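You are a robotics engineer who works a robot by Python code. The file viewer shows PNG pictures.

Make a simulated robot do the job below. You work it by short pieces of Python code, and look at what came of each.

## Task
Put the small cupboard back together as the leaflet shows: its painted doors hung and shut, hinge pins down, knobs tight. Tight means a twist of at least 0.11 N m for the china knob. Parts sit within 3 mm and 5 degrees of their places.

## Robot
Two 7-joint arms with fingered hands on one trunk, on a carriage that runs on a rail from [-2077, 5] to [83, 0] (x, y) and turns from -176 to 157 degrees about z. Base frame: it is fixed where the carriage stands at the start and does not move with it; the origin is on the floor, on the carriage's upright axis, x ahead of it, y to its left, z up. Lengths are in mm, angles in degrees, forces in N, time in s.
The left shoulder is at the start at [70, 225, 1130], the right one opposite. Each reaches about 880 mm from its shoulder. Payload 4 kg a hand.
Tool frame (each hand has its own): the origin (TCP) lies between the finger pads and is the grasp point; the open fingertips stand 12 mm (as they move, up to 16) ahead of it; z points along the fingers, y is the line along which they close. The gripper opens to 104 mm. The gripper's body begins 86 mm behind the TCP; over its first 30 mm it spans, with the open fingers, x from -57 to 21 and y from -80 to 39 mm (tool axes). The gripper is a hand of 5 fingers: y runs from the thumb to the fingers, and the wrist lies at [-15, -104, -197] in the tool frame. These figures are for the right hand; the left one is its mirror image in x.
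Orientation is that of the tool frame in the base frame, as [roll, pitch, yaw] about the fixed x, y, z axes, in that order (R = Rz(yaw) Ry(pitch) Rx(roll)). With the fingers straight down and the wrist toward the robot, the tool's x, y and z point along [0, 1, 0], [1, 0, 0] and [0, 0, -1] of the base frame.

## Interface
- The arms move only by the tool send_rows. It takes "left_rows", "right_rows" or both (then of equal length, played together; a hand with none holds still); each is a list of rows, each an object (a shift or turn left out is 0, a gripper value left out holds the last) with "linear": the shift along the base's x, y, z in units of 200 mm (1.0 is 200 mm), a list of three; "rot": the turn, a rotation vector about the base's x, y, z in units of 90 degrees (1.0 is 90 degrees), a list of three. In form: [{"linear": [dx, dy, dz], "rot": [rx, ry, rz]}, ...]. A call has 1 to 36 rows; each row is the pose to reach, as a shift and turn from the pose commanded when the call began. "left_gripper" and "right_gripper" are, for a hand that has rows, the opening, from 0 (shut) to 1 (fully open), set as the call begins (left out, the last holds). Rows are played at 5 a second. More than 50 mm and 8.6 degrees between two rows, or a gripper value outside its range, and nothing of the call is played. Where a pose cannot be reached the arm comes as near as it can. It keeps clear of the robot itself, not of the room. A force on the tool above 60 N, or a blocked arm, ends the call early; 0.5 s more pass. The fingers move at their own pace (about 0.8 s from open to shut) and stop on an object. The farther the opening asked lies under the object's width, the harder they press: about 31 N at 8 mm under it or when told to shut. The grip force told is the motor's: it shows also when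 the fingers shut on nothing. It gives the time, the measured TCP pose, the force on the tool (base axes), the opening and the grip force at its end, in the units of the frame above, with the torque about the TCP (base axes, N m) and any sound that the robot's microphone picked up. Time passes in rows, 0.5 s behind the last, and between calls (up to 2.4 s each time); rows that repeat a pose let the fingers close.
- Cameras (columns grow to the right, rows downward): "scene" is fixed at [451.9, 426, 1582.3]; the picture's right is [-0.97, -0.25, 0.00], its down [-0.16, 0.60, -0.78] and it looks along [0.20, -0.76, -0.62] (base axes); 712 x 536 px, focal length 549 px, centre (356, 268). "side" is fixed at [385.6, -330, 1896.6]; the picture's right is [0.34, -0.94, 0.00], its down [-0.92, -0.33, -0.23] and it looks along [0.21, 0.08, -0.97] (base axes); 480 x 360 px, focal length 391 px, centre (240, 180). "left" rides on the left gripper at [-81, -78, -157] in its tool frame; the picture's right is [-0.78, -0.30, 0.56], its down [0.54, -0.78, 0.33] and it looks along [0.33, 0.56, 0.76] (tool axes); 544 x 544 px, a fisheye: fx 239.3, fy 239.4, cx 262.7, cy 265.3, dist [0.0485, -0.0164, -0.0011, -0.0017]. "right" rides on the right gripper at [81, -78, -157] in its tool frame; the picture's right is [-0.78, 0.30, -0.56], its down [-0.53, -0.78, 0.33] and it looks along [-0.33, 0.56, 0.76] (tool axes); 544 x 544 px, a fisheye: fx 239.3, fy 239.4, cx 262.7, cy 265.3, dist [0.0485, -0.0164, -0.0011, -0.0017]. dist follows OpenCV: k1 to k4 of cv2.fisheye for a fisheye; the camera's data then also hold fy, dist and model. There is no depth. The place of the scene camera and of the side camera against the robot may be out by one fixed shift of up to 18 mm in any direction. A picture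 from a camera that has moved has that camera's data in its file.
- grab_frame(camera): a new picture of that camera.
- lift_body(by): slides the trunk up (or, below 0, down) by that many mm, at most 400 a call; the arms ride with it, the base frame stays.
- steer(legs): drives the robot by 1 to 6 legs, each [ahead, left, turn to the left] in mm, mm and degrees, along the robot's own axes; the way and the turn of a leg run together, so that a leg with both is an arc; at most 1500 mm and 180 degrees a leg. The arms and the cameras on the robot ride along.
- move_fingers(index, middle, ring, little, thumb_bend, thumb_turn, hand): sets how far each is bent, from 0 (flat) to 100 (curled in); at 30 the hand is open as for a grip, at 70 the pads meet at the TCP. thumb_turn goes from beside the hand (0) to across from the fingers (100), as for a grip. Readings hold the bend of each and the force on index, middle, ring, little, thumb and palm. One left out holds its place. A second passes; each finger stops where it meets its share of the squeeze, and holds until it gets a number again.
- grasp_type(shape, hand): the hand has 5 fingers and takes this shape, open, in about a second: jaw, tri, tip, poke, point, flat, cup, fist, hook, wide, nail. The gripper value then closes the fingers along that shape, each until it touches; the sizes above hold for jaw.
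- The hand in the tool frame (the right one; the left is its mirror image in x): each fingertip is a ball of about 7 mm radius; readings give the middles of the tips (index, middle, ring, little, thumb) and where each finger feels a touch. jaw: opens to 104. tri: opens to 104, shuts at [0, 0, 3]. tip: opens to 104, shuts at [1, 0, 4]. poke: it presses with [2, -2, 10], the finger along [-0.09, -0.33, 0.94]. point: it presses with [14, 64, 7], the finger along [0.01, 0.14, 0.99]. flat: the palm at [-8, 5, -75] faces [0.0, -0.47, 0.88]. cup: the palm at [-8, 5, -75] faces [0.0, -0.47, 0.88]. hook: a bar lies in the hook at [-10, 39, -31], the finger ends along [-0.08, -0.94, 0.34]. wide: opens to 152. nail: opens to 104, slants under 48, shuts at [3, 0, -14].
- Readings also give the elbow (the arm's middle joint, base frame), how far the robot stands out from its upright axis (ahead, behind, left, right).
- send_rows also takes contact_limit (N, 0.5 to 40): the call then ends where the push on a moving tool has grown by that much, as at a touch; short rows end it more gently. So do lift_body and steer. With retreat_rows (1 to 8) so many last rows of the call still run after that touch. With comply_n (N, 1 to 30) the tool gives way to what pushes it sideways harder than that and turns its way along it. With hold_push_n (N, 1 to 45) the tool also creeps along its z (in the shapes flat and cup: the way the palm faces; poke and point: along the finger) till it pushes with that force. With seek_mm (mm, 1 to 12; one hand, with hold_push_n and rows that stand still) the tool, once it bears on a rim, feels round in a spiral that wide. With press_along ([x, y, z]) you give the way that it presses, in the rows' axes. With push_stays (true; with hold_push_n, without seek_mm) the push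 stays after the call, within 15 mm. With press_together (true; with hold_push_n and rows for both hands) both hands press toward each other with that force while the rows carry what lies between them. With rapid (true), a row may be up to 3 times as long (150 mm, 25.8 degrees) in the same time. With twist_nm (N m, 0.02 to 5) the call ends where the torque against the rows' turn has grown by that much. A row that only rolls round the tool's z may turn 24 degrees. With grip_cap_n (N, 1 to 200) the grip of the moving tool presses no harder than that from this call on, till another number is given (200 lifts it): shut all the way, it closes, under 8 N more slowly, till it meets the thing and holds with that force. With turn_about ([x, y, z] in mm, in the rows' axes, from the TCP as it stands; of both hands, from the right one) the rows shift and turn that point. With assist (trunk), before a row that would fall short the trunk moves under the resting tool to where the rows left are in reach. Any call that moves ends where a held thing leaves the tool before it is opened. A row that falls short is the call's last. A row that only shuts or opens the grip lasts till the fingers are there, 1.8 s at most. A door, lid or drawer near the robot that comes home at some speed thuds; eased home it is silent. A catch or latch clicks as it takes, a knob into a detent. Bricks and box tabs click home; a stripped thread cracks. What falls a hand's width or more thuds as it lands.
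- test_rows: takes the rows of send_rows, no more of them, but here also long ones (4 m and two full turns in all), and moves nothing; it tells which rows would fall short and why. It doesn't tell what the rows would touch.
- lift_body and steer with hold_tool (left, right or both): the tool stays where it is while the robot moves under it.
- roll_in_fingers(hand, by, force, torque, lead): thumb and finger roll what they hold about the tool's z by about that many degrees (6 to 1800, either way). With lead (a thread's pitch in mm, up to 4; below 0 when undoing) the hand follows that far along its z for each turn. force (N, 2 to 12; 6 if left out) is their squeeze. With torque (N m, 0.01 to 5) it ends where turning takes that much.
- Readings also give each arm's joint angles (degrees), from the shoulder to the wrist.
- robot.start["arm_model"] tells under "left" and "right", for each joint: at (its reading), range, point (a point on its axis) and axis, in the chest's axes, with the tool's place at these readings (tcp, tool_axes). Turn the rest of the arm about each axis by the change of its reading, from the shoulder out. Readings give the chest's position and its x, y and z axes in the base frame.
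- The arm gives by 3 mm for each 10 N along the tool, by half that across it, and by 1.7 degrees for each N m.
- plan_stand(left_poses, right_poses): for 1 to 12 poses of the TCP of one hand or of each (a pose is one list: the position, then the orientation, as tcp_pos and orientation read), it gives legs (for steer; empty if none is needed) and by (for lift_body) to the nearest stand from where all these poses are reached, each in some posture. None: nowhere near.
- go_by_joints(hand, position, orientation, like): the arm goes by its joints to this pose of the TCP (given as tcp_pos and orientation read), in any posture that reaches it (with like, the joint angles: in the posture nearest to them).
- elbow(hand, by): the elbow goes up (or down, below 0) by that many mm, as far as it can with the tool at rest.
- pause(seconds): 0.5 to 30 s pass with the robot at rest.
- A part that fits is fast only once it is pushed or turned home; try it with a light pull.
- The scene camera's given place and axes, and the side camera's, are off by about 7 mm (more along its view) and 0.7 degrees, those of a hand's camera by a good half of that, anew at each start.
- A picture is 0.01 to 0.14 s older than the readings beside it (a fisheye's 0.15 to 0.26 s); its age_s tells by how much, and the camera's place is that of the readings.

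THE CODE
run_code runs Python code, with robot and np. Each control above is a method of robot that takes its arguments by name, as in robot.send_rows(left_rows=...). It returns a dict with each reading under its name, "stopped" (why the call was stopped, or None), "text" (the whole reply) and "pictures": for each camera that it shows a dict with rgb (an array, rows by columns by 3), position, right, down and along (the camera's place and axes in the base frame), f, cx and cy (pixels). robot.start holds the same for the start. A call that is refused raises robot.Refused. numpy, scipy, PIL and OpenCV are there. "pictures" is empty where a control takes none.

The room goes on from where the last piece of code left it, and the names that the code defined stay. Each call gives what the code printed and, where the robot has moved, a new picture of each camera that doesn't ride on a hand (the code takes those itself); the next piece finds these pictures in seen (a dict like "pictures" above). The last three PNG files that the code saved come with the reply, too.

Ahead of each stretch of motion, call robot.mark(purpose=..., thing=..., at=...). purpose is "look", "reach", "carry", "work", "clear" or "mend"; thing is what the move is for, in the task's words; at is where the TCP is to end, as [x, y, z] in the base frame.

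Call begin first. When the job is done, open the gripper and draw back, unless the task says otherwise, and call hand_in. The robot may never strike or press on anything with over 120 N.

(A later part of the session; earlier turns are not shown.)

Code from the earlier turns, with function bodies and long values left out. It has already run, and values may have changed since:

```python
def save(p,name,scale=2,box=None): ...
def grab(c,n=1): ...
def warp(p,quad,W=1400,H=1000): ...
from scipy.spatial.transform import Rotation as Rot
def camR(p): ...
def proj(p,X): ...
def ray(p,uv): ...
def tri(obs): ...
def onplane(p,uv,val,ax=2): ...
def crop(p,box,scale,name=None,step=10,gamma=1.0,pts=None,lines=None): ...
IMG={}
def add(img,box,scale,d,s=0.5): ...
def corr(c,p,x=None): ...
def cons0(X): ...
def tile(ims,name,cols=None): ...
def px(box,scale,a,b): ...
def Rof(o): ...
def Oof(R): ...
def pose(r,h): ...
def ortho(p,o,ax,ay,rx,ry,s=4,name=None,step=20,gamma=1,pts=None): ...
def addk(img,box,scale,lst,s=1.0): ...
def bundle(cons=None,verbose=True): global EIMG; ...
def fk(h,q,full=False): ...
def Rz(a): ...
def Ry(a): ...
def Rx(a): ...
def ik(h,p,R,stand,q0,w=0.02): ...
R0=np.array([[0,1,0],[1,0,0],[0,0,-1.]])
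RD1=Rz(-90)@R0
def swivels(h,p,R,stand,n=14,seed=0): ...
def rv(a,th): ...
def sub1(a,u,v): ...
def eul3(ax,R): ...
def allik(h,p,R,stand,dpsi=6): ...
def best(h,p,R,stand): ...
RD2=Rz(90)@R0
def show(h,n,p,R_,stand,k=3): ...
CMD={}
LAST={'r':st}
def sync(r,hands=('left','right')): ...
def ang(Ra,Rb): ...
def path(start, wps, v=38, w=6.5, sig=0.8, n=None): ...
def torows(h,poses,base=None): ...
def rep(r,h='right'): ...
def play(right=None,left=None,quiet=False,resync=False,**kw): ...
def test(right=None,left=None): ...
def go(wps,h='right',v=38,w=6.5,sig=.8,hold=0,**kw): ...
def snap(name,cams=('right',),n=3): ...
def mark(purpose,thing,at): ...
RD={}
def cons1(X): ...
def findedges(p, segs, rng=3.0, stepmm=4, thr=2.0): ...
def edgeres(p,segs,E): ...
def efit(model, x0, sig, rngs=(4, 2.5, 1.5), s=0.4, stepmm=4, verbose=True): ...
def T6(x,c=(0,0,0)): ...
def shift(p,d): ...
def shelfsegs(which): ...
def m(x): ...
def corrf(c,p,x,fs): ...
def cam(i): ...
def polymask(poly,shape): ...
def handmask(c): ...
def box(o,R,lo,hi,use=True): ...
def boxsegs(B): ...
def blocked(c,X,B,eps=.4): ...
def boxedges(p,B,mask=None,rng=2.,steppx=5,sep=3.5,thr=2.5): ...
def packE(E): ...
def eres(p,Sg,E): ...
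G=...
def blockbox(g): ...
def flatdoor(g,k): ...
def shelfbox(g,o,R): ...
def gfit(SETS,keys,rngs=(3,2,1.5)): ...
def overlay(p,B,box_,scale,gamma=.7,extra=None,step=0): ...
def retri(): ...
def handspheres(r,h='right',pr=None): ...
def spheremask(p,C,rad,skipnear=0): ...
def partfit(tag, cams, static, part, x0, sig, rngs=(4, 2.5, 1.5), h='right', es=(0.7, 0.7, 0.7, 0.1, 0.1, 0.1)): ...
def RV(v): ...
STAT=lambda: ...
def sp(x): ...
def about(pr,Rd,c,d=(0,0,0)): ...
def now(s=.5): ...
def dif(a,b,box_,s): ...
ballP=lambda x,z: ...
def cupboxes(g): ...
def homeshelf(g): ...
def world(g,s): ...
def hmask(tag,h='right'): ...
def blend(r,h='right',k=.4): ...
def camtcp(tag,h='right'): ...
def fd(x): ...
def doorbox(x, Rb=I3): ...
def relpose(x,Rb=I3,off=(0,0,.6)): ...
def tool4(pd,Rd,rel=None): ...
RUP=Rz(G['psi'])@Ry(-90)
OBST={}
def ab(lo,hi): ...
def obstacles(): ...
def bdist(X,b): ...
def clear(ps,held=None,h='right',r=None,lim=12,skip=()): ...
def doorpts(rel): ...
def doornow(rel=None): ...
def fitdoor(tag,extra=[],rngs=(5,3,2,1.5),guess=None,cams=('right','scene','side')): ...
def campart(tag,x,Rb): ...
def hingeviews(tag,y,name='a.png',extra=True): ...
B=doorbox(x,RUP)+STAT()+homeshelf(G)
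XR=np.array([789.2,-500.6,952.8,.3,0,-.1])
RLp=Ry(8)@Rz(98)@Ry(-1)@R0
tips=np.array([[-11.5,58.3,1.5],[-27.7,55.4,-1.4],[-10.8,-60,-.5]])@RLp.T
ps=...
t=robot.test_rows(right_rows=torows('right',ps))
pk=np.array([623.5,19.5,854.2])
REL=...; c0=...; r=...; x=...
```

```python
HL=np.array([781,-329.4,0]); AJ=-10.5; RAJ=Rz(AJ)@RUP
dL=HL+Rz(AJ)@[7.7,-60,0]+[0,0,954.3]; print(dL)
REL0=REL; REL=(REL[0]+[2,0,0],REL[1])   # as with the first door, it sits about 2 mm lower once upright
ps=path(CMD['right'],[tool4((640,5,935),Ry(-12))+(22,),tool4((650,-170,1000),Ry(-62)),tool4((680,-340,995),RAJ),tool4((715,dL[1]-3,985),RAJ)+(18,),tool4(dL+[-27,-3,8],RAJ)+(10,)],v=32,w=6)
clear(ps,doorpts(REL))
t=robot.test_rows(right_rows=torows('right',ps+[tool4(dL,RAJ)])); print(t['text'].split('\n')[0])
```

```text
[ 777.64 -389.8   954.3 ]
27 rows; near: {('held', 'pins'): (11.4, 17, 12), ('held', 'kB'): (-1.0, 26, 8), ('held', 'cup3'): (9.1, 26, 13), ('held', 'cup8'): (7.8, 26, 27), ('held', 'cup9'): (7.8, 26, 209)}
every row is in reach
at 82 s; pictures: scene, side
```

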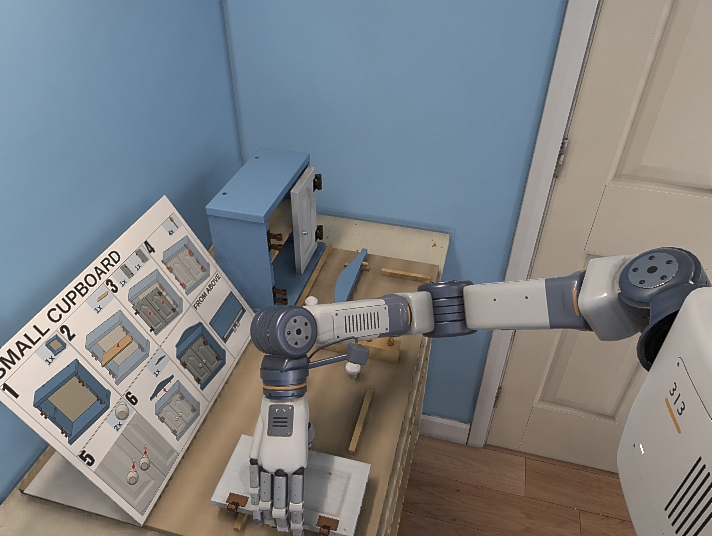

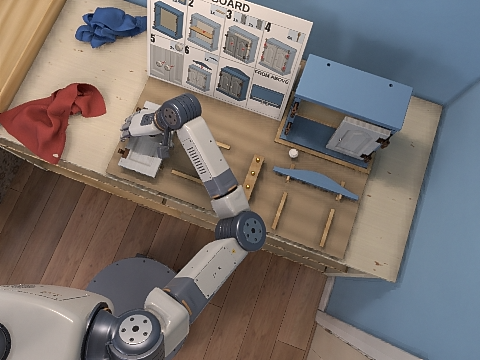

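```python
ps=path(CMD['right'],[tool4((640,5,935),Ry(-12))+(22,),tool4((650,-170,1003),Ry(-62)),tool4((680,-340,1000),RAJ),tool4(dL+[-55,-6,32],RAJ)+(18,),tool4(dL+[-20,-5,22],RAJ)+(11,),tool4(dL+[-18,-4.5,5],RAJ)+(6,)],v=32,w=6)
clear(ps,doorpts(REL))
r=play(ps+[ps[-1]]); blend(r,k=.3)
snap('26',('right','scene','side')); RD['26']=r
x=fitdoor('26',extra=doorbox(XR,RUP))
B=doorbox(x,RUP)+STAT()+homeshelf(G)+doorbox(XR,RUP)
tile([overlay(cam('right26'),B,(60,80,400,480),2.),overlay(cam('scene26'),B,(245,150,355,325),4.5)],'b.png')
print('plan',dL+[-18,-4.5,5])
```

```text
29 rows; near: {('hand', 'cup9'): (6.6, 24, 53), ('held', 'cup8'): (8.2, 28, 27), ('held', 'cup9'): (8.2, 28, 209), ('held', 'kB'): (7.3, 26, 8), ('held', 'cup3'): (6.1, 28, 9)}
t=88.9 right stopped: None tcp [ 763.  -395.4  943.5] cmd [ 763.3 -395.9  944. ] rot err [-0.2 -0.1 -0.2] F [0.8, -0.5, -1.9] M [0.02, 0.01, -0.03] w 117.9 gf 10.3
   q [122.9, 94.7, -143.0, 98.3, 33.9, 13.1, -43.4] elbow [266.9, -536.7, 1109.5] ff [0.0, 4.3, 6.2, 0.0, 10.4, 0.0] tips [[5.6, 71.4, -4.5], [-12.0, 57.5, 1.9], [-29.5, 55.1, -2.3], [-42.7, 68.0, -27.5], [-8.3, -61.5, -1.4]]
    right_touch: [-, [-11.3, 53.2, 1.1], [-28.2, 51.1, -1.8], -, [-7.8, -54.7, -10.4]] | right joints allow a turn about the tool's z of: [170.0, 0.0]
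  right26 part 100 mad 0.12 static 289 mad 0.28
  scene26 part 51 mad 0.33 static 225 mad 0.30
  side26 part 30 mad 0.21 static 93 mad 0.10
  x [ 759.54 -394.17  958.98    0.69    0.74  -11.71] sd [0.26 0.18 0.23 0.08 0.19 0.21] cam [-0.72 -1.12  0.05  0.12 -0.08 -0.08]
plan [ 759.64 -394.3   959.3 ]
at 89 s; pictures: scene, side, b.png
```

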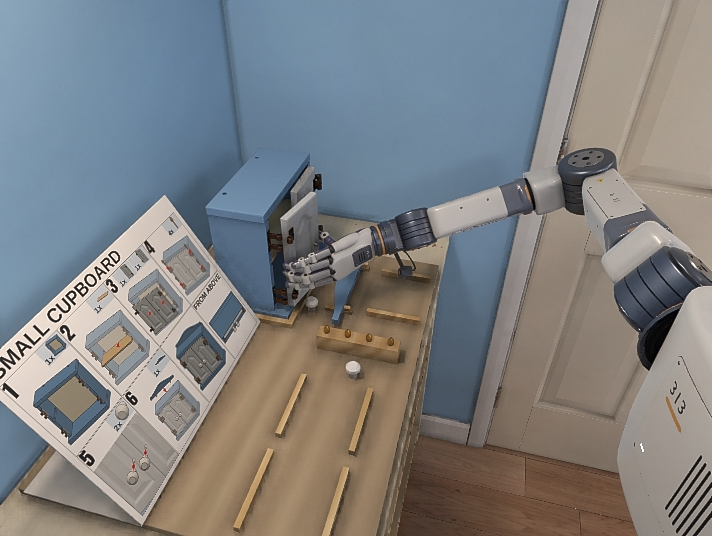

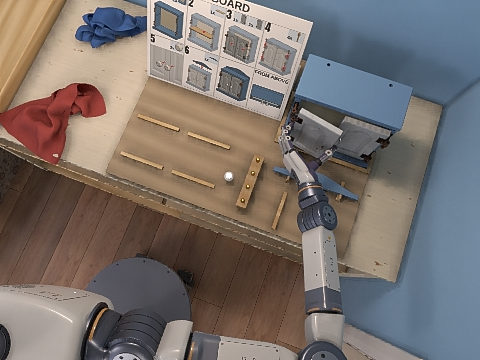

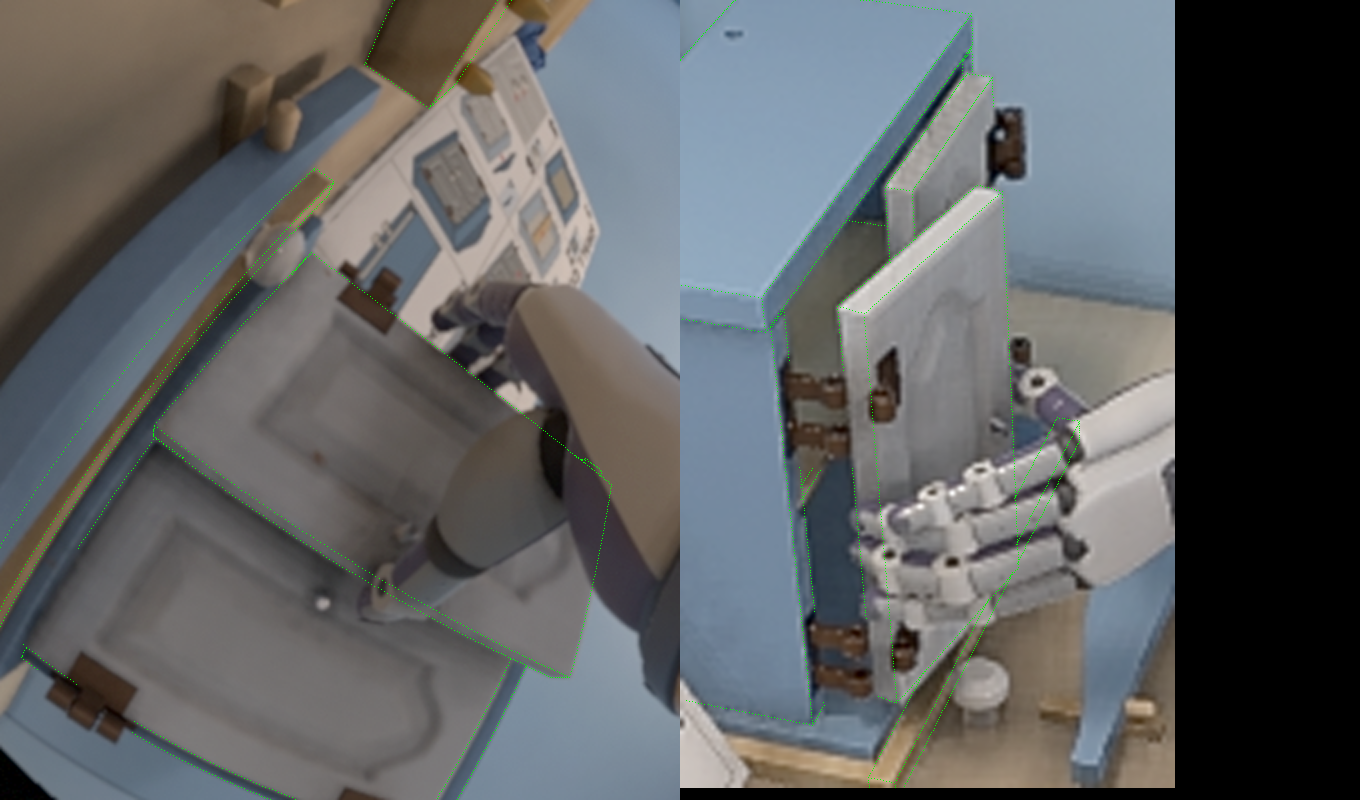

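```python
Rd=RV(x[3:6])@RUP; kn=[x[:3]+Rd@[s*64,60,7.7] for s in(1,-1)]; print(kn)
s=cam('scene26'); c=cam('right26'); d=cam('side26')
ims=[ortho(s,(0,k[1],0),(1,0,0),(0,0,-1),(750,795),(-z-22,-z+22),9,step=5,gamma=.6,pts=[(k[0],-k[2]-5.6),(781+(k[1]+329.4)*-.43,-(z+16.3)+(k[1]+329.4)*-.73)]) for k,z in zip(kn,(1018,890))]
ims+=[ortho(d,(0,0,1030),(0,-1,0),(-1,0,0),(310,355),(-795,-751),9,step=5,gamma=.6),crop(c,(222,200,267,244),9,step=5,gamma=.6,pts=[kn[1],kn[1]+[0,0,5.6],kn[1]-[0,0,5.6],(781,-329.4,878)])]
tile(ims,'a.png')
```

```text
[array([ 765.04, -334.72, 1023.72]), array([ 763.56, -333.02,  895.73])]
at 89 s; pictures: a.png
```

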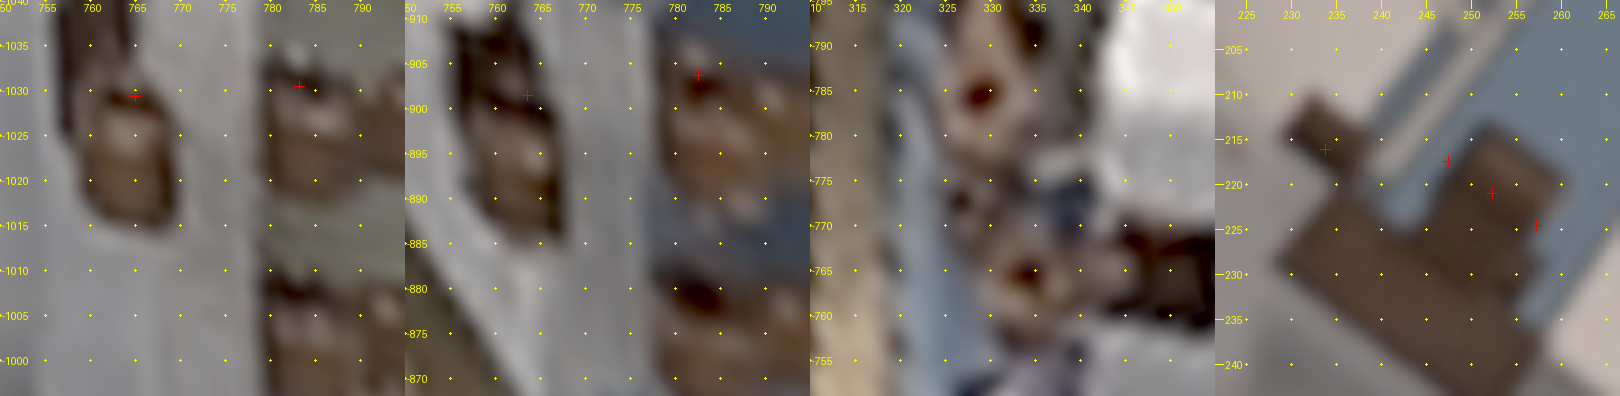

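```python
REL=relpose(x,RUP,off=(0,0,0))
M=np.array([763.05,-333.65,960]); a=about(CMD['right'],RV([-.8,-.75,0]),M,np.array([781,-329.4,954.1])-M)
ps=path(CMD['right'],[(a[0]+[-15.5,-3.5,0],a[1],3.5,1),(a[0]+[-5,-2.2,0],a[1],4.5),(a[0]+[-.8,-.3,0],a[1],2.5)],sig=.4)
r=play(ps+[ps[-1]],contact_limit=3.2)
r=now(.8); rep(r)
snap('27',('right','scene','side')); RD['27']=r
def lefthinge(tag,name='a.png'):
    s=cam('scene'+tag); c=cam('right'+tag); d=cam('side'+tag)
    ims=[ortho(s,(0,-329.4,0),(1,0,0),(0,0,-1),(765,800),(-z-22,-z+22),11,step=5,gamma=.6) for z in (1018,890)]
    v=np.array([781,-329.4,0])-c['position']; v[2]=0; v/=np.linalg.norm(v)
    ims+=[ortho(d,(0,0,1034.3),(0,-1,0),(-1,0,0),(312,347),(-800,-756),11,step=5,gamma=.6),ortho(c,(781,-329.4,0),(v[1],-v[0],0),(0,0,-1),(-17,18),(-912,-868),11,step=5,gamma=.5)]
    tile(ims,name); print('view dir',v)
lefthinge('27')
```

```text
t=90.9 right stopped: None tcp [ 780.1 -393.   939.6] cmd [ 780.6 -392.   938.8] rot err [ 0.3  0.  -0.2] F [-1.6, -0.4, 0.6] M [-0.02, 0.04, 0.0] w 117.9 gf 11.1
   q [122.5, 89.5, -146.4, 95.1, 50.6, 16.4, -57.3] elbow [288.3, -534.5, 1125.7] ff [0.1, 4.2, 6.4, 0.0, 11.4, 0.1] tips [[5.6, 71.4, -4.5], [-12.0, 57.5, 1.9], [-29.5, 55.1, -2.3], [-42.7, 68.0, -27.5], [-10.0, -62.8, -1.4]]
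    right_touch: [-, [-10.0, 52.9, 1.7], [-28.6, 51.2, -1.8], -, [-8.1, -55.3, -9.9]] | right joints allow a turn about the tool's z of: [170.0, 0.0]
t=91.7 right stopped: None tcp [ 779.9 -392.9  939.5] cmd [ 780.6 -392.   938.8] rot err [ 0.3  0.  -0.2] F [-0.2, -0.4, 1.4] M [-0.03, 0.02, 0.06] w 117.9 gf 11.2
   q [122.4, 89.5, -146.4, 95.1, 50.6, 16.4, -57.3] elbow [288.3, -534.5, 1125.7] ff [0.1, 4.3, 6.4, 0.0, 11.4, 0.0] tips [[5.6, 71.4, -4.5], [-12.0, 57.5, 1.9], [-29.5, 55.1, -2.3], [-42.7, 68.0, -27.5], [-10.0, -62.8, -1.4]]
    right_touch: [-, [-10.7, 53.5, 1.1], [-27.8, 51.1, -1.4], -, [-7.5, -55.0, -10.3]]
view dir [0.82 0.57 0.  ]
at 92 s; pictures: scene, side, a.png
```

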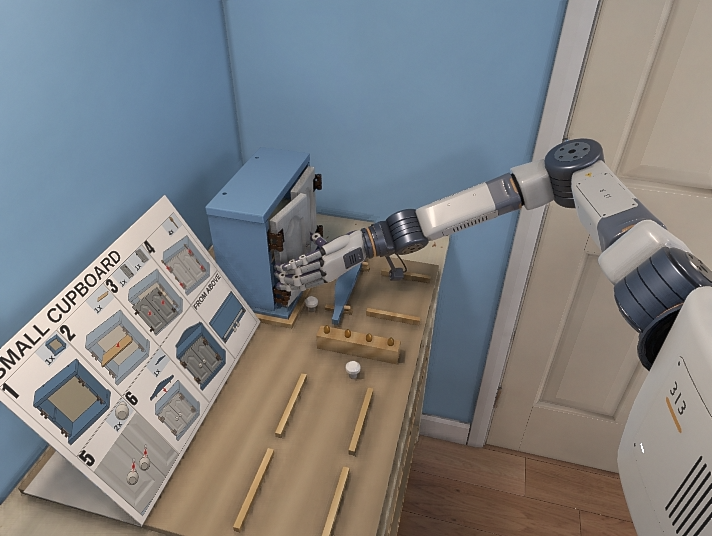

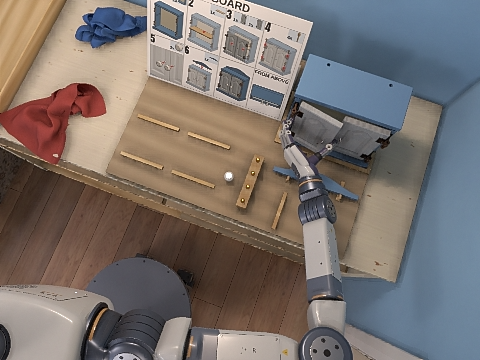

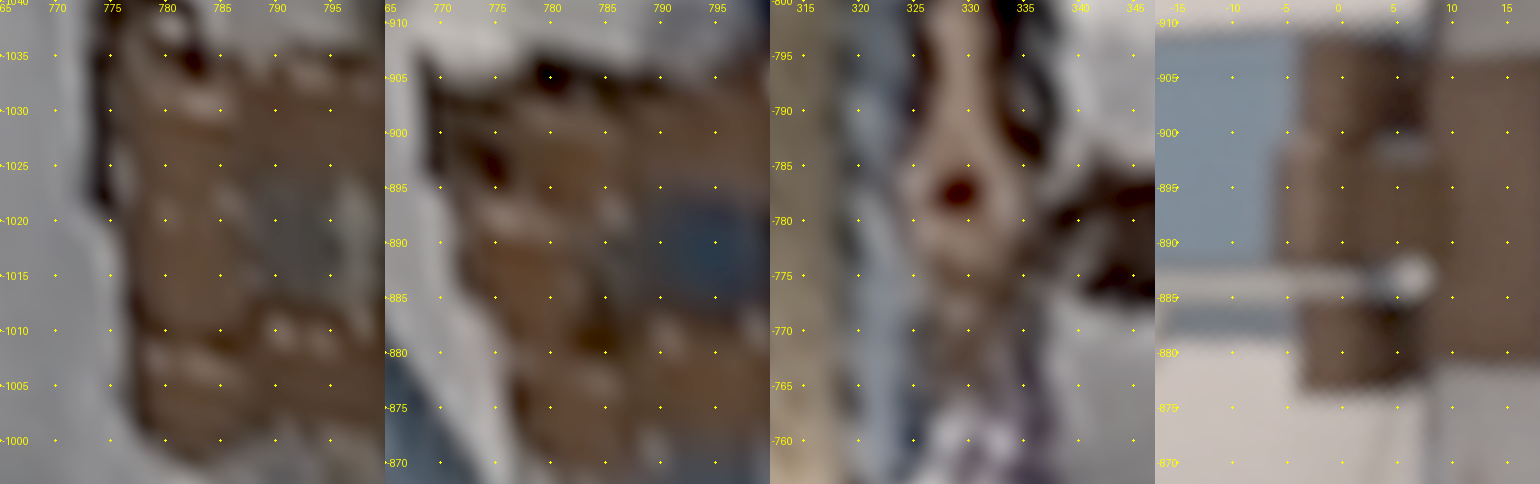

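```python
pd,Rd=doornow(); print('expected',pd,np.degrees(Rot.from_matrix(Rd@RAJ.T).as_rotvec()))
x=fitdoor('27',extra=doorbox(XR,RUP),guess=(pd+[-2,0,0],RV([0,1.5,0])@Rd))
Rd=RV(x[3:6])@RUP; print('rot rel',np.degrees(Rot.from_matrix(Rd@RAJ.T).as_rotvec()))
for nm,q in [('knU',(64,60,7.7)),('knL',(-64,60,7.7)),('bot hinge front',(-100,54,0)),('bot hinge back',(-100,54,-12)),('bot inner front',(-100,-54,0)),('bot inner back',(-100,-54,-12))]: print(nm,x[:3]+Rd@q)
B=doorbox(x,RUP)+STAT()+homeshelf(G)+doorbox(XR,RUP)
c=cam('right27')
ortho(c,(780,0,0),(0,-1,0),(0,0,-1),(310,480),(-915,-835),8,'a.png',step=10,gamma=.5)
tile([overlay(c,B,(80,160,280,340),4.),overlay(cam('scene27'),B,(255,180,335,325),5)],'b.png')
```

```text
expected [ 776.7  -390.23  953.88] [-0.04 -0.09 -1.21]
  right27 part 57 mad 0.10 static 249 mad 0.50
  scene27 part 32 mad 0.51 static 232 mad 0.30
  side27 part 31 mad 0.37 static 94 mad 0.10
  x [ 775.46 -390.47  953.4     0.55    2.59  -11.4 ] sd [0.4  0.21 0.36 0.11 0.28 0.35] cam [ 0.43 -3.2   1.13  0.41  0.48 -0.41]
rot rel [ 0.78  2.53 -0.9 ]
knU [ 782.72 -331.04 1017.98]
knL [ 777.09 -329.25  890.12]
bot hinge front [ 781.85 -336.16  853.77]
bot hinge back [ 793.6  -338.55  853.22]
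bot inner front [ 760.28 -441.98  853.24]
bot inner back [ 772.02 -444.38  852.69]
at 92 s; pictures: a.png, b.png
```

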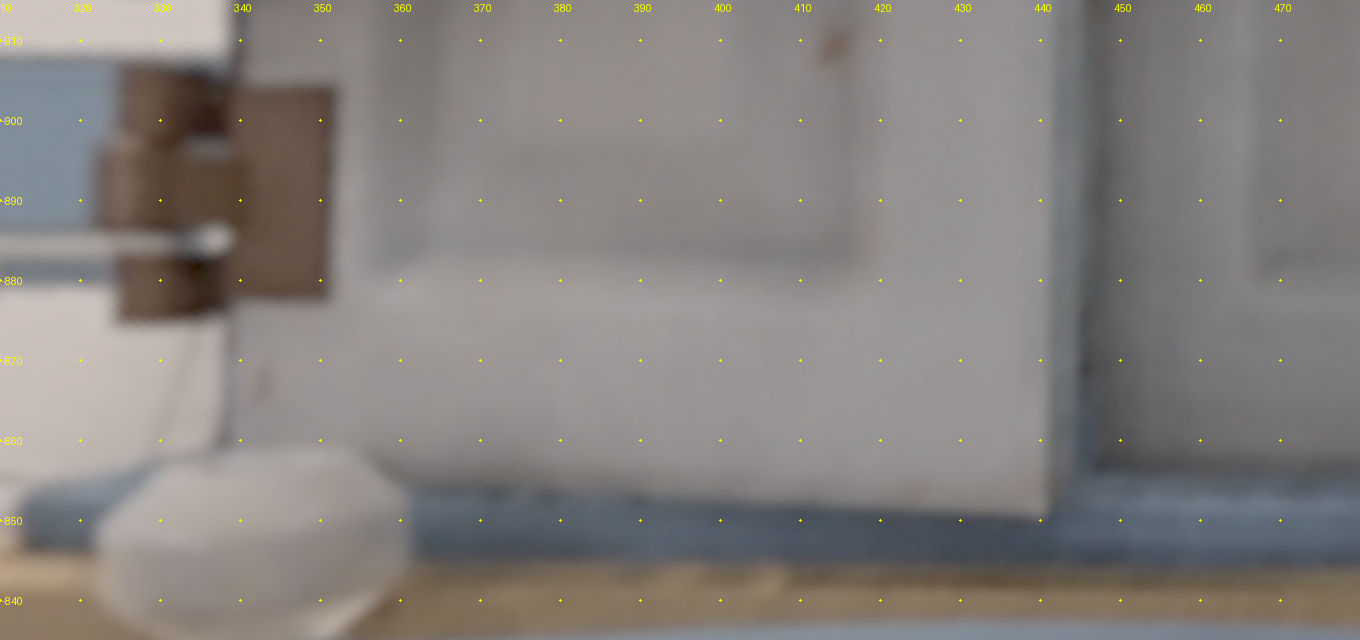

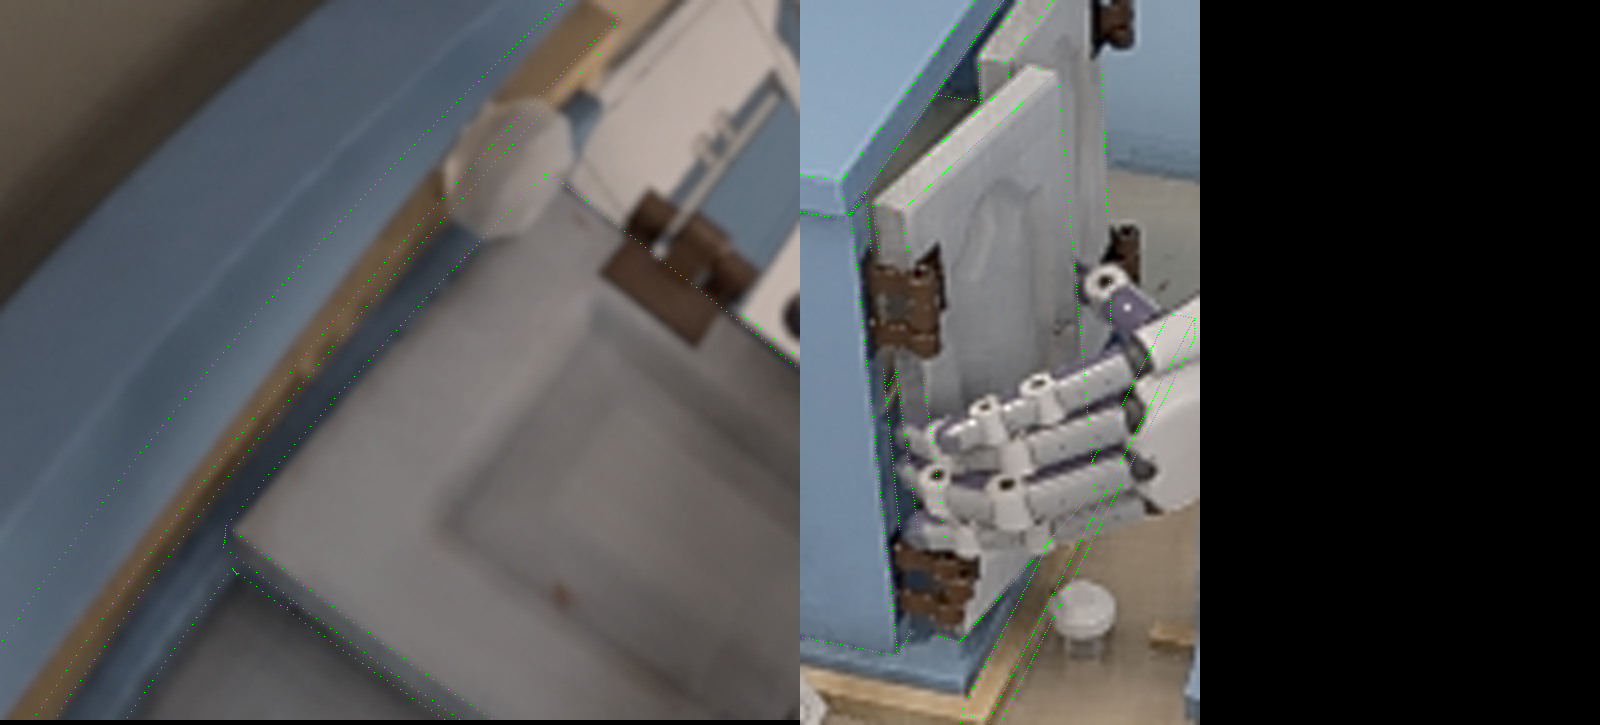

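```python
c0=CMD['right']; M=np.array([781,-329.4,954.])
a1=about(c0,Rz(-11)@Ry(-.4)@Rz(11)@Rx(-.2),M,(.2,0,1.2)); a2=about(c0,Rz(-11)@Ry(-1.6)@Rz(11)@Rx(-.3),M,(1.0,.4,1.3))
r=play([a1,a1,a2]+[a2]*5)
snap('28',('right','scene','side')); RD['28']=r
def doorrep(tag,guess):
    x=fitdoor(tag,extra=doorbox(XR,RUP),guess=guess); Rd=RV(x[3:6])@RUP; print('rot rel',np.degrees(Rot.from_matrix(Rd@RAJ.T).as_rotvec()),'knU',x[:3]+Rd@(64,60,7.7),'knL',x[:3]+Rd@(-64,60,7.7)); return x
x=doorrep('28',(np.array([776.8,-390,954.3]),RV([.2,.6,-1])@RAJ)); lefthinge('28')
```

```text
t=93.4 right stopped: None tcp [ 780.7 -392.5  939.8] cmd [ 782.  -391.8  940.8] rot err [ 0.3  0.2 -0.2] F [0.0, -0.1, -2.3] M [-0.02, 0.01, 0.05] w 118.1 gf 10.6
   q [121.5, 89.0, -146.4, 95.0, 55.6, 17.8, -63.2] elbow [292.2, -532.2, 1124.3] ff [0.1, 4.5, 6.3, 0.0, 10.8, 0.1] tips [[5.6, 71.4, -4.5], [-10.6, 57.8, 1.8], [-29.5, 55.1, -2.3], [-42.7, 68.0, -27.5], [-8.2, -61.6, -1.0]]
    right_touch: [-, [-11.0, 52.9, 0.8], [-27.7, 51.5, -2.5], -, [-7.8, -55.8, -10.4]] | right joints allow a turn about the tool's z of: [170.0, -10.0]
  right28 part 73 mad 0.09 static 203 mad 0.32
  scene28 part 36 mad 0.45 static 234 mad 0.30
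  side28 part 35 mad 0.33 static 95 mad 0.10
  x [ 778.3  -391.6   952.89    0.14   -0.44  -12.23] sd [0.38 0.2  0.38 0.1  0.21 0.33] cam [-1.04 -1.43  3.49  0.81  0.36 -0.05]
rot rel [ 0.1  -0.45 -1.73] knU [ 783.1  -331.44 1017.02] knL [ 784.11 -331.24  889.02]
view dir [0.81 0.58 0.  ]
at 93 s; pictures: scene, side, a.png
```

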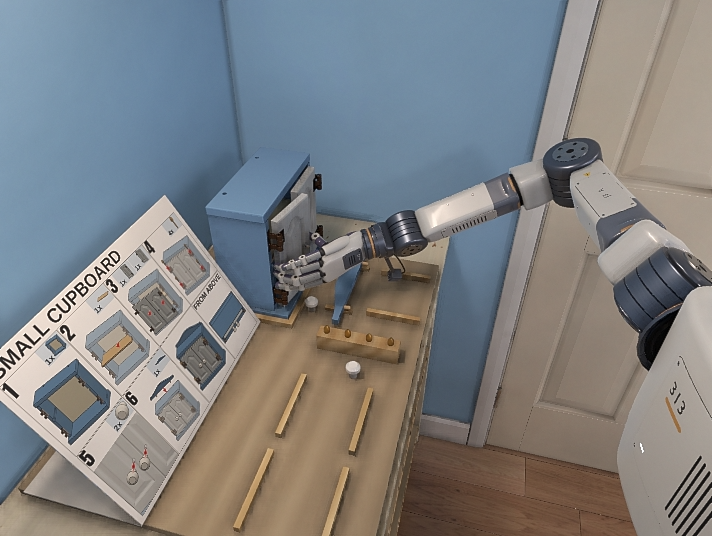

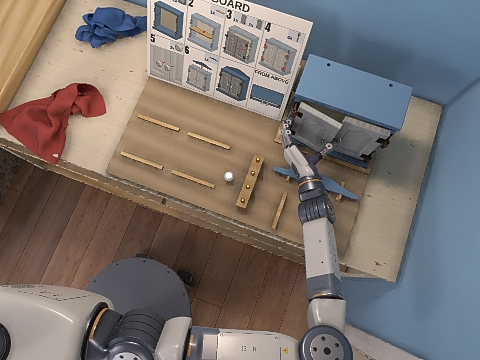

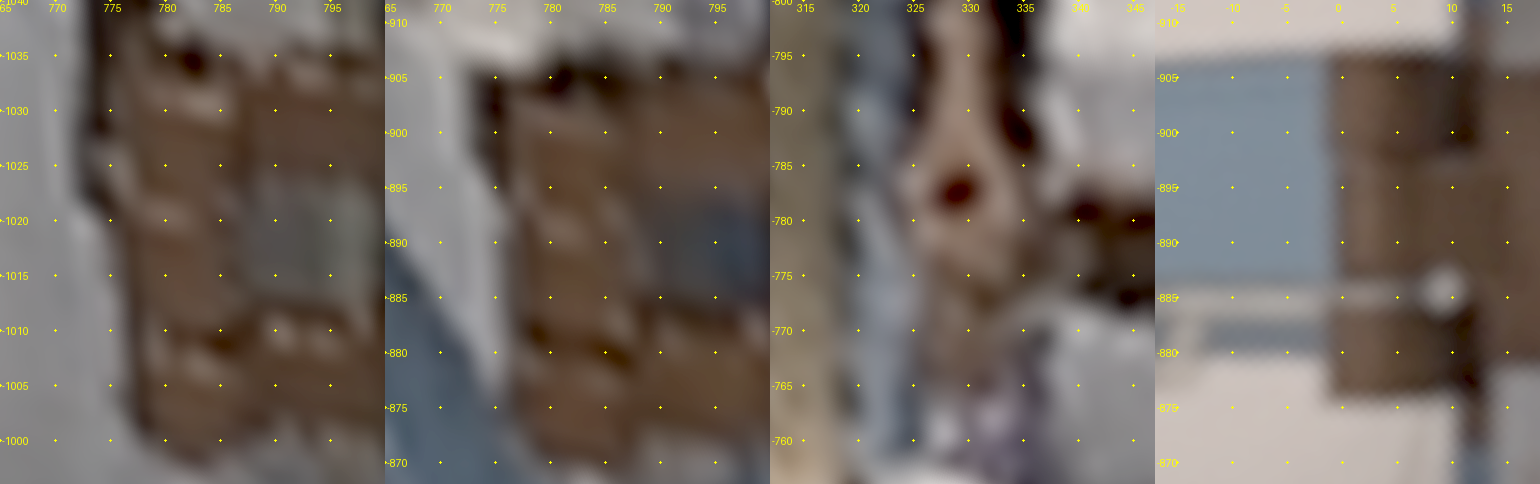

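```python
c0=CMD['right']
ps=[(c0[0]+[0,.3,-.7],c0[1]),(c0[0]+[0,.4,-1.4],c0[1])]
r=play(ps+[ps[-1]]*4)
if r['right_ft_force'][2]<-.8:
    c0=CMD['right']; r=play([(c0[0]+[0,0,-.8],c0[1])]*5)
r=play([CMD['right']]*4,grip_cap_n=4)
snap('29',('right','scene','side')); RD['29']=r
lefthinge('29')
```

```text
t=94.7 right stopped: None tcp [ 782.9 -390.9  938.6] cmd [ 782.  -391.4  939.4] rot err [0.2 0.1 0. ] F [-0.3, -0.2, -1.8] M [0.04, 0.02, 0.02] w 118.1 gf 10.4
   q [121.1, 88.7, -146.4, 94.9, 57.0, 18.2, -64.5] elbow [292.8, -533.1, 1128.2] ff [0.1, 4.5, 6.2, 0.0, 10.8, 0.1] tips [[5.6, 71.4, -4.5], [-12.6, 58.2, 2.2], [-29.5, 55.1, -2.3], [-42.7, 68.0, -27.5], [-8.2, -61.6, -1.0]]
    right_touch: [-, [-11.4, 52.7, 1.7], [-28.2, 50.9, -2.0], -, [-8.4, -55.3, -10.5]] | right joints allow a turn about the tool's z of: [180.0, -10.0]
t=95.8 right stopped: None tcp [ 782.8 -390.9  938.5] cmd [ 782.  -391.4  938.6] rot err [0.2 0.1 0. ] F [-0.1, 0.7, -0.8] M [-0.01, 0.03, 0.01] w 118.1 gf 10.6
   q [121.1, 88.7, -146.4, 94.9, 57.0, 18.2, -64.5] elbow [292.8, -533.1, 1128.2] ff [0.0, 4.4, 6.2, 0.0, 10.8, 0.0] tips [[5.6, 71.4, -4.5], [-12.6, 58.2, 2.2], [-29.5, 55.1, -2.3], [-42.7, 68.0, -27.5], [-9.5, -62.3, -1.0]]
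    right_touch: [-, [-11.3, 52.7, 1.1], [-28.1, 51.3, -1.9], -, [-8.4, -54.9, -9.9]] | right joints allow a turn about the tool's z of: [180.0, -10.0]
t=96.7 right stopped: None tcp [ 782.8 -390.8  938.5] cmd [ 782.  -391.4  938.6] rot err [0.2 0.1 0. ] F [0.6, 0.5, 0.0] M [0.01, 0.03, 0.04] w 119.3 gf 4.2
   q [121.1, 88.7, -146.4, 94.9, 57.0, 18.1, -64.5] elbow [292.8, -533.1, 1128.2] ff [0.0, 2.0, 2.7, 0.0, 4.6, 0.0] tips [[5.6, 71.4, -4.5], [-12.0, 59.5, 2.2], [-29.3, 56.3, -2.4], [-42.7, 68.0, -27.5], [-8.7, -64.0, -0.9]]
    right_touch: [-, [-11.1, 53.4, 1.5], [-28.1, 51.4, -1.8], -, [-7.3, -54.5, -9.9]] | right joints allow a turn about the tool's z of: [180.0, -10.0]
view dir [0.82 0.58 0.  ]
at 97 s; pictures: scene, side, a.png
```

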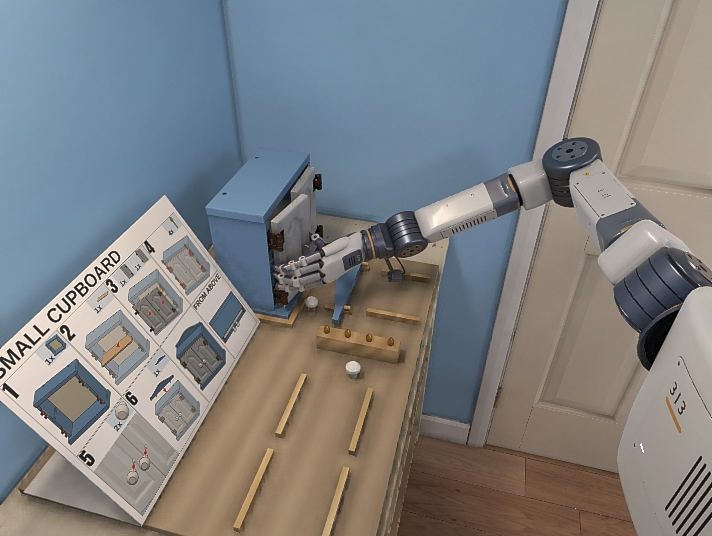

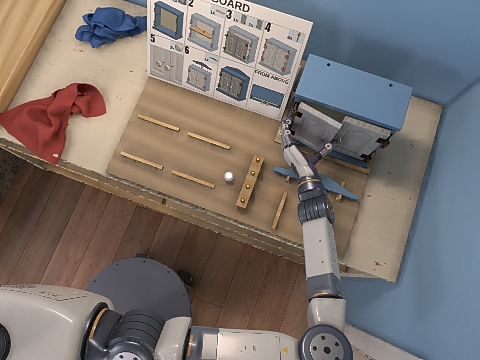

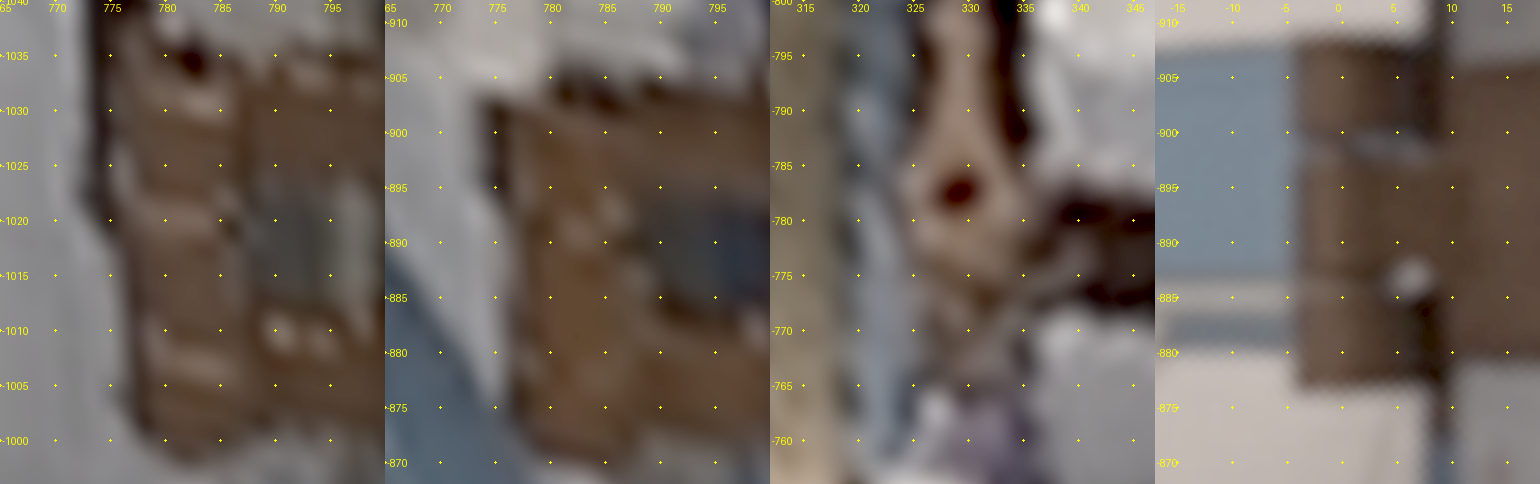

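```python
mark('clear','left door',CMD['right'][0]+[-50,10,15])
r=robot.move_fingers(middle=24,ring=24,thumb_bend=7,hand='right'); rep(r); print(r['right_bend'])
snap('30',('right','scene','side')); RD['30']=r
lefthinge('30')
```

```text
t=98.0 right stopped: None tcp [ 781.6 -391.2  938.6] cmd [ 782.  -391.4  938.6] rot err [0.2 0.1 0. ] F [-0.5, 0.4, 0.2] M [0.0, -0.02, 0.02] w 125.5 gf 0.5
   q [120.9, 88.6, -146.5, 94.9, 57.5, 18.4, -65.0] elbow [293.1, -533.6, 1126.8] ff [0.1, 0.4, 0.0, 0.0, 0.0, 0.0] tips [[5.6, 71.4, -4.5], [-11.3, 61.4, 2.1], [-28.2, 59.4, -2.2], [-42.7, 68.0, -27.5], [-9.9, -69.0, -3.0]]
    right_touch: [-, [-15.4, 63.2, 9.4], -, -, -]
[24.0, 29.0, 31.0, 15.0, 18.0, 100.0]
view dir [0.82 0.57 0.  ]
at 98 s; pictures: scene, side, a.png
```

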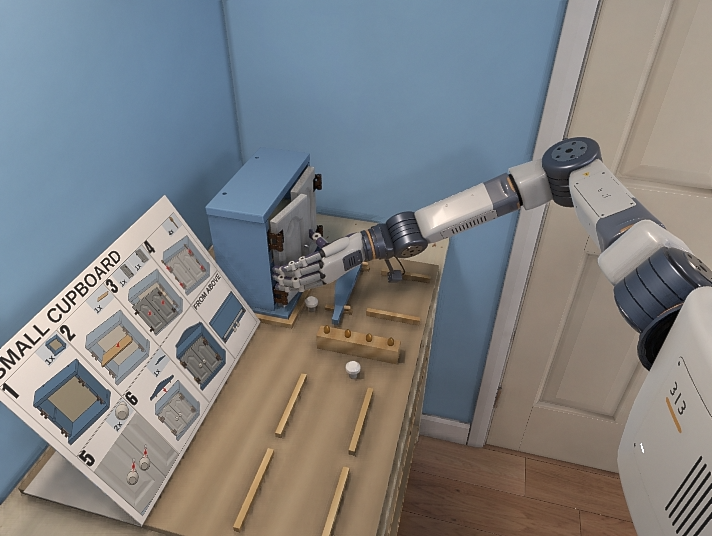

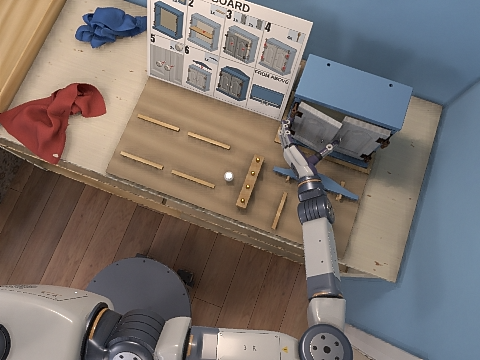

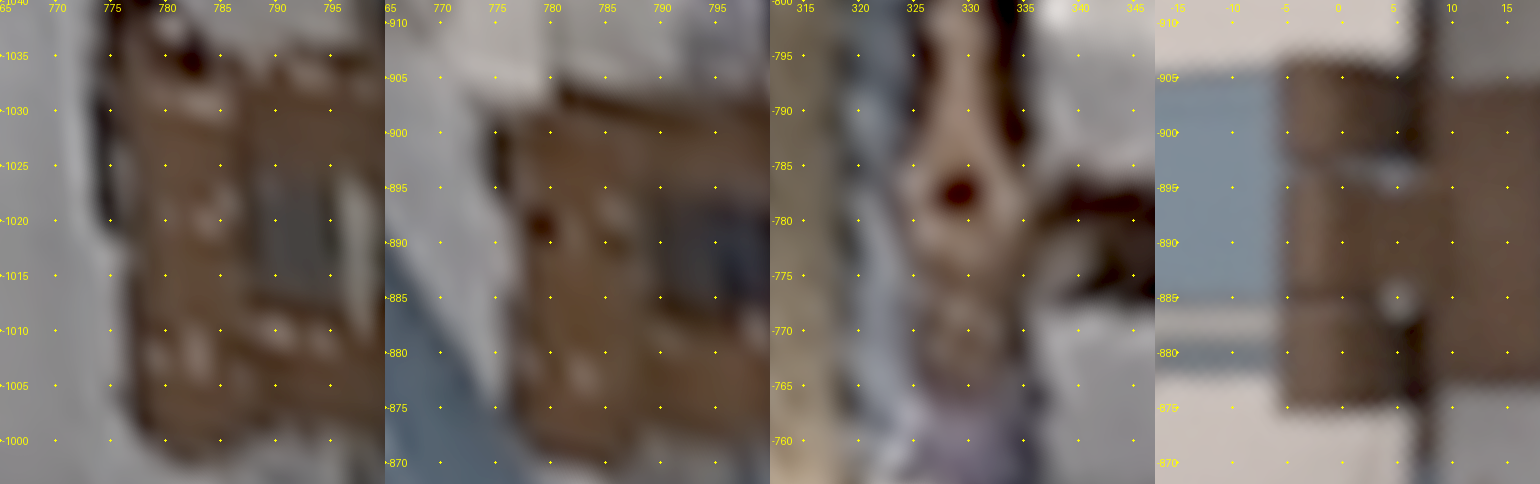

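```python
c0=CMD['right']; nrm=Rz(-11.7)@[-1,0,0]
r=go([(c0[0]+nrm*3,None,1.5),(c0[0]+nrm*16,None,6),(c0[0]+nrm*60+[0,8,25],None,18)],quiet=True); blend(r,k=.4)
r=robot.grasp_type(shape='tip',hand='right'); LAST['r']=r; rep(r)
snap('31',('right','scene','side')); RD['31']=r
XL=np.r_[777.2,-390.2,953.0,0,0,-11.9]; OBST['ldoor']=doorbox(XL,RUP)[0]
lefthinge('31')
stand=(83.8,12.4,1130)
def RP2(hd,beta): return Rz(hd)@Ry(-(90-beta))@RD2
def RP1(hd,beta): return Rz(hd)@Ry(-(90-beta))@RD1
for n,p,R_ in [('pick',(683,-281.5,875),RP2(-30,40)),('pick2',(643,-281.5,875),RP2(-30,40)),('LU',(781,-329.4,1080),RP2(-35,40)),('LL',(781,-329.4,916),RP2(-35,40))]: show('right',n,p,R_,stand)
```

```text
t=101.4 right stopped: None tcp [ 722.5 -372.3  963. ] cmd [ 722.9 -371.7  963.4] rot err [0.1 0.  0. ] F [0.2, 0.5, -1.0] M [0.01, 0.02, -0.03] w 94.2 gf 0.0
   q [105.8, 100.8, -124.4, 109.8, 49.2, 8.4, -62.7] elbow [228.9, -543.4, 1110.2] ff [0.0, 0.0, 0.0, 0.0, 0.0, 0.1] tips [[-0.6, 56.3, 2.9], [-8.9, -3.1, -42.9], [-24.8, -7.7, -49.8], [-36.5, -7.8, -55.2], [-0.3, -60.1, 0.7]]
view dir [0.91 0.41 0.  ]
pick       -1 m5 [28, -18, 50, 125, 14, -93, -115] e[345, -80, 848] | m19 [14, -3, 35, 125, 24, -86, -94] e[298, -179, 805] | m8 [-40, 138, -12, 125, -28, -44, 96] e[423, -390, 1309]
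pick       1 m6 [108, -17, 132, 125, 153, 82, -14] e[493, -54, 1217] | m18 [-5, 40, 12, 125, -146, 61, 130] e[247, -421, 871] | m8 [-40, 138, -12, 125, 152, 44, -84] e[423, -390, 1309]
pick2      -1 m6 [107, -17, 132, 132, -26, -88, 162] e[493, -53, 1215] | m12 [13, -9, 40, 132, 24, -90, -99] e[280, -147, 804] | m4 [-40, 143, -17, 132, -31, -52, 101] e[426, -372, 1323]
pick2      1 m6 [107, -17, 132, 132, 154, 88, -18] e[493, -53, 1215] | m12 [4, 4, 31, 132, -150, 83, 96] e[246, -231, 793] | m4 [-40, 143, -17, 132, 149, 52, -79] e[426, -372, 1323]
LU         -1 m4 [87, -18, 71, 105, -33, -94, -134] e[502, -47, 1117] | m39 [43, 61, -10, 105, 52, -74, -42] e[390, -466, 1021] | m5 [-16, 142, -9, 105, 26, -5, 53] e[335, -393, 1380]
LU         1 m4 [87, -18, 71, 105, 147, 94, 46] e[502, -47, 1117] | m34 [43, 61, -10, 105, -128, 74, 138] e[390, -466, 1021] | m5 [-16, 142, -9, 105, -154, 5, -127] e[335, -393, 1380]
LL         -1 m4 [63, -19, 72, 106, -10, -86, -134] e[468, -52, 984] | m38 [22, 24, 20, 106, 29, -75, -73] e[359, -315, 850] | m6 [-40, 141, -9, 106, -28, -27, 106] e[426, -378, 1317]
LL         1 m5 [97, -18, 111, 106, 151, 75, 13] e[502, -49, 1160] | m24 [17, 60, -8, 106, -139, 52, 143] e[330, -476, 971] | m6 [-40, 141, -9, 106, 152, 27, -74] e[426, -378, 1317]
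at 104 s; pictures: scene, side, a.png
```

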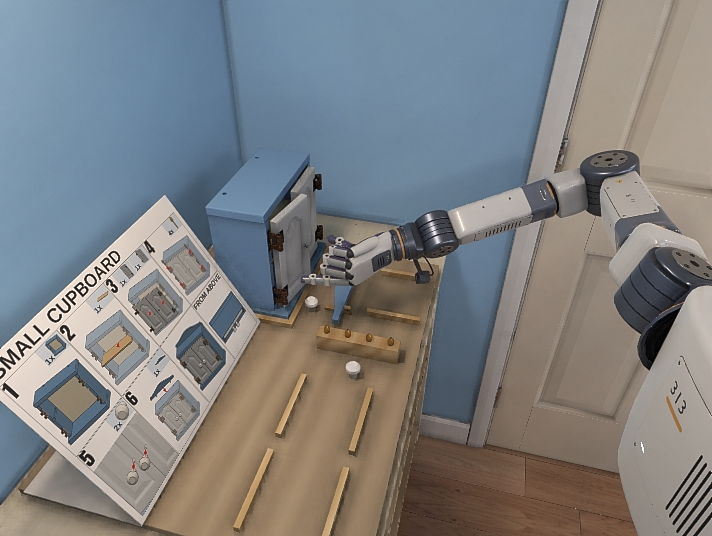

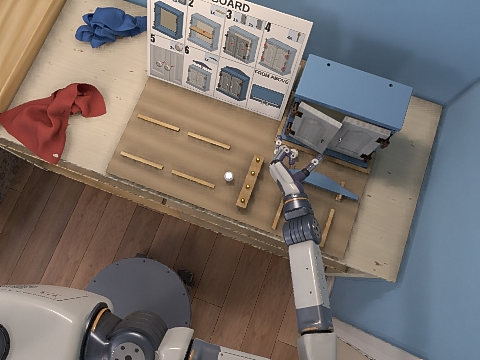

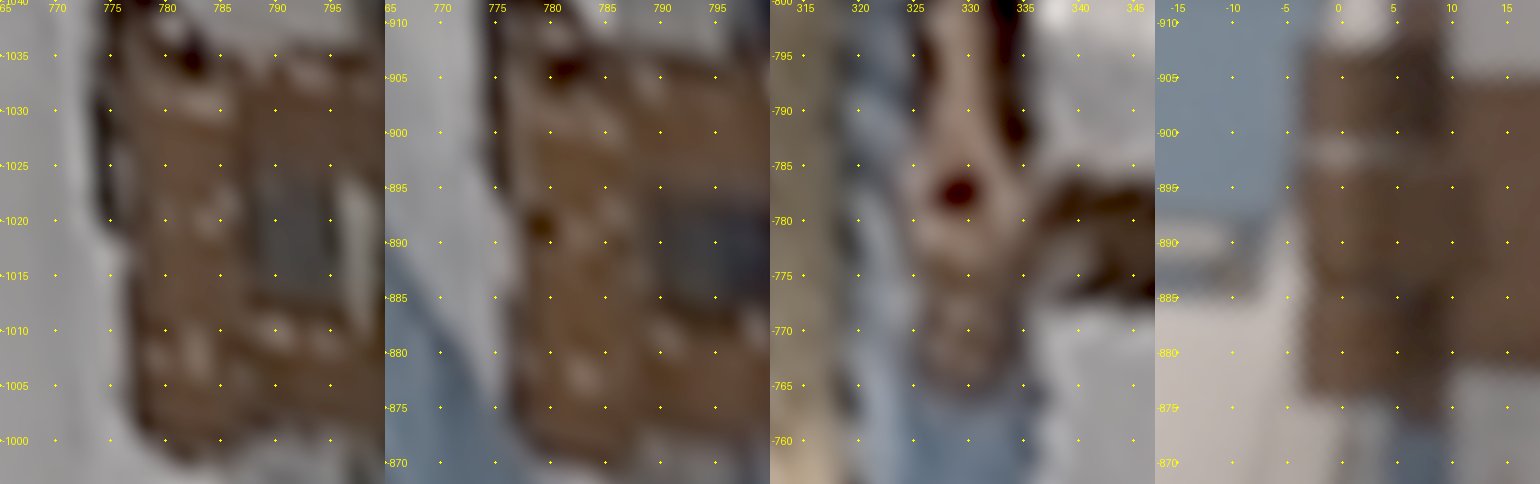

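```python
PINS=[np.array([x,-281.1,874.3]) for x in (562.4,602.4,642.4,682.4)]
Rpk=RP2(8,25); PC=np.array([0,0,3.])
tgt=PINS[0]+[0,0,1.2]-Rpk@PC
ps=path(CMD['right'],[((640,-330,950),RP2(-2,18),30),(tgt+[-4,0,42],Rpk,28),(tgt+[0,0,18],Rpk,12)])
OBST.pop('pins'); clear(ps,skip=())
ps2=path((tgt,Rpk),[(tgt+[0,0,60],Rpk),((700,-300,1040),RP2(-25,25)),((781,-329.4,1080),RP2(-35,25)),((781,-329.4,1042),RP2(-35,25))])
t=robot.test_rows(right_rows=torows('right',ps[1::2]+ps2[1::2])); print(t['text'].split('\n')[0:3])
if 'every row is in reach' in t['text']:
    mark('reach','hinge pin',tgt)
    r=play(ps+[ps[-1]],right_gripper=.25); blend(r,k=.4)
    snap('32',('right','scene','side')); RD['32']=r
    p,R=CMD['right']; tw=p+np.array(r['right_fingertips'])[[0,4]]@R.T
    tile([crop(cam('right32'),(190,240,330,370),5,pts=np.vstack([tw,PINS[:2]]),gamma=.7),crop(cam('scene32'),(350,290,420,370),8,pts=np.vstack([tw,PINS[:2]]),gamma=.7)],'a.png')
```

```text
11 rows; near: {}
['every row is in reach', 'right fingertips at the last pose, as now bent (base frame): [[815.0, -283.0, 1050.0], [746.0, -310.0, 1080.0], [744.0, -312.0, 1097.0], [742.0, -312.0, 1110.0], [747.0, -378.0, 1051.0]]']
t=108.5 right stopped: None tcp [ 559.1 -280.4  893.6] cmd [ 559.7 -281.5  894.8] rot err [-0.1 -0.1 -0.2] F [0.4, -0.1, -0.2] M [-0.02, -0.01, -0.01] w 26.6 gf 0.0
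   q [64.2, 110.8, -101.8, 129.1, 29.2, 17.7, -36.8] elbow [176.7, -540.9, 1172.0] ff [0.0, 0.0, 0.0, 0.0, 0.0, 0.1] tips [[-0.6, 20.2, 4.3], [-9.1, -4.1, -47.0], [-25.3, -7.1, -54.5], [-37.2, -8.7, -61.9], [-0.2, -21.4, 3.2]]
    right joints allow a turn about the tool's z of: [160.0, -90.0]
at 109 s; pictures: scene, side, a.png
```

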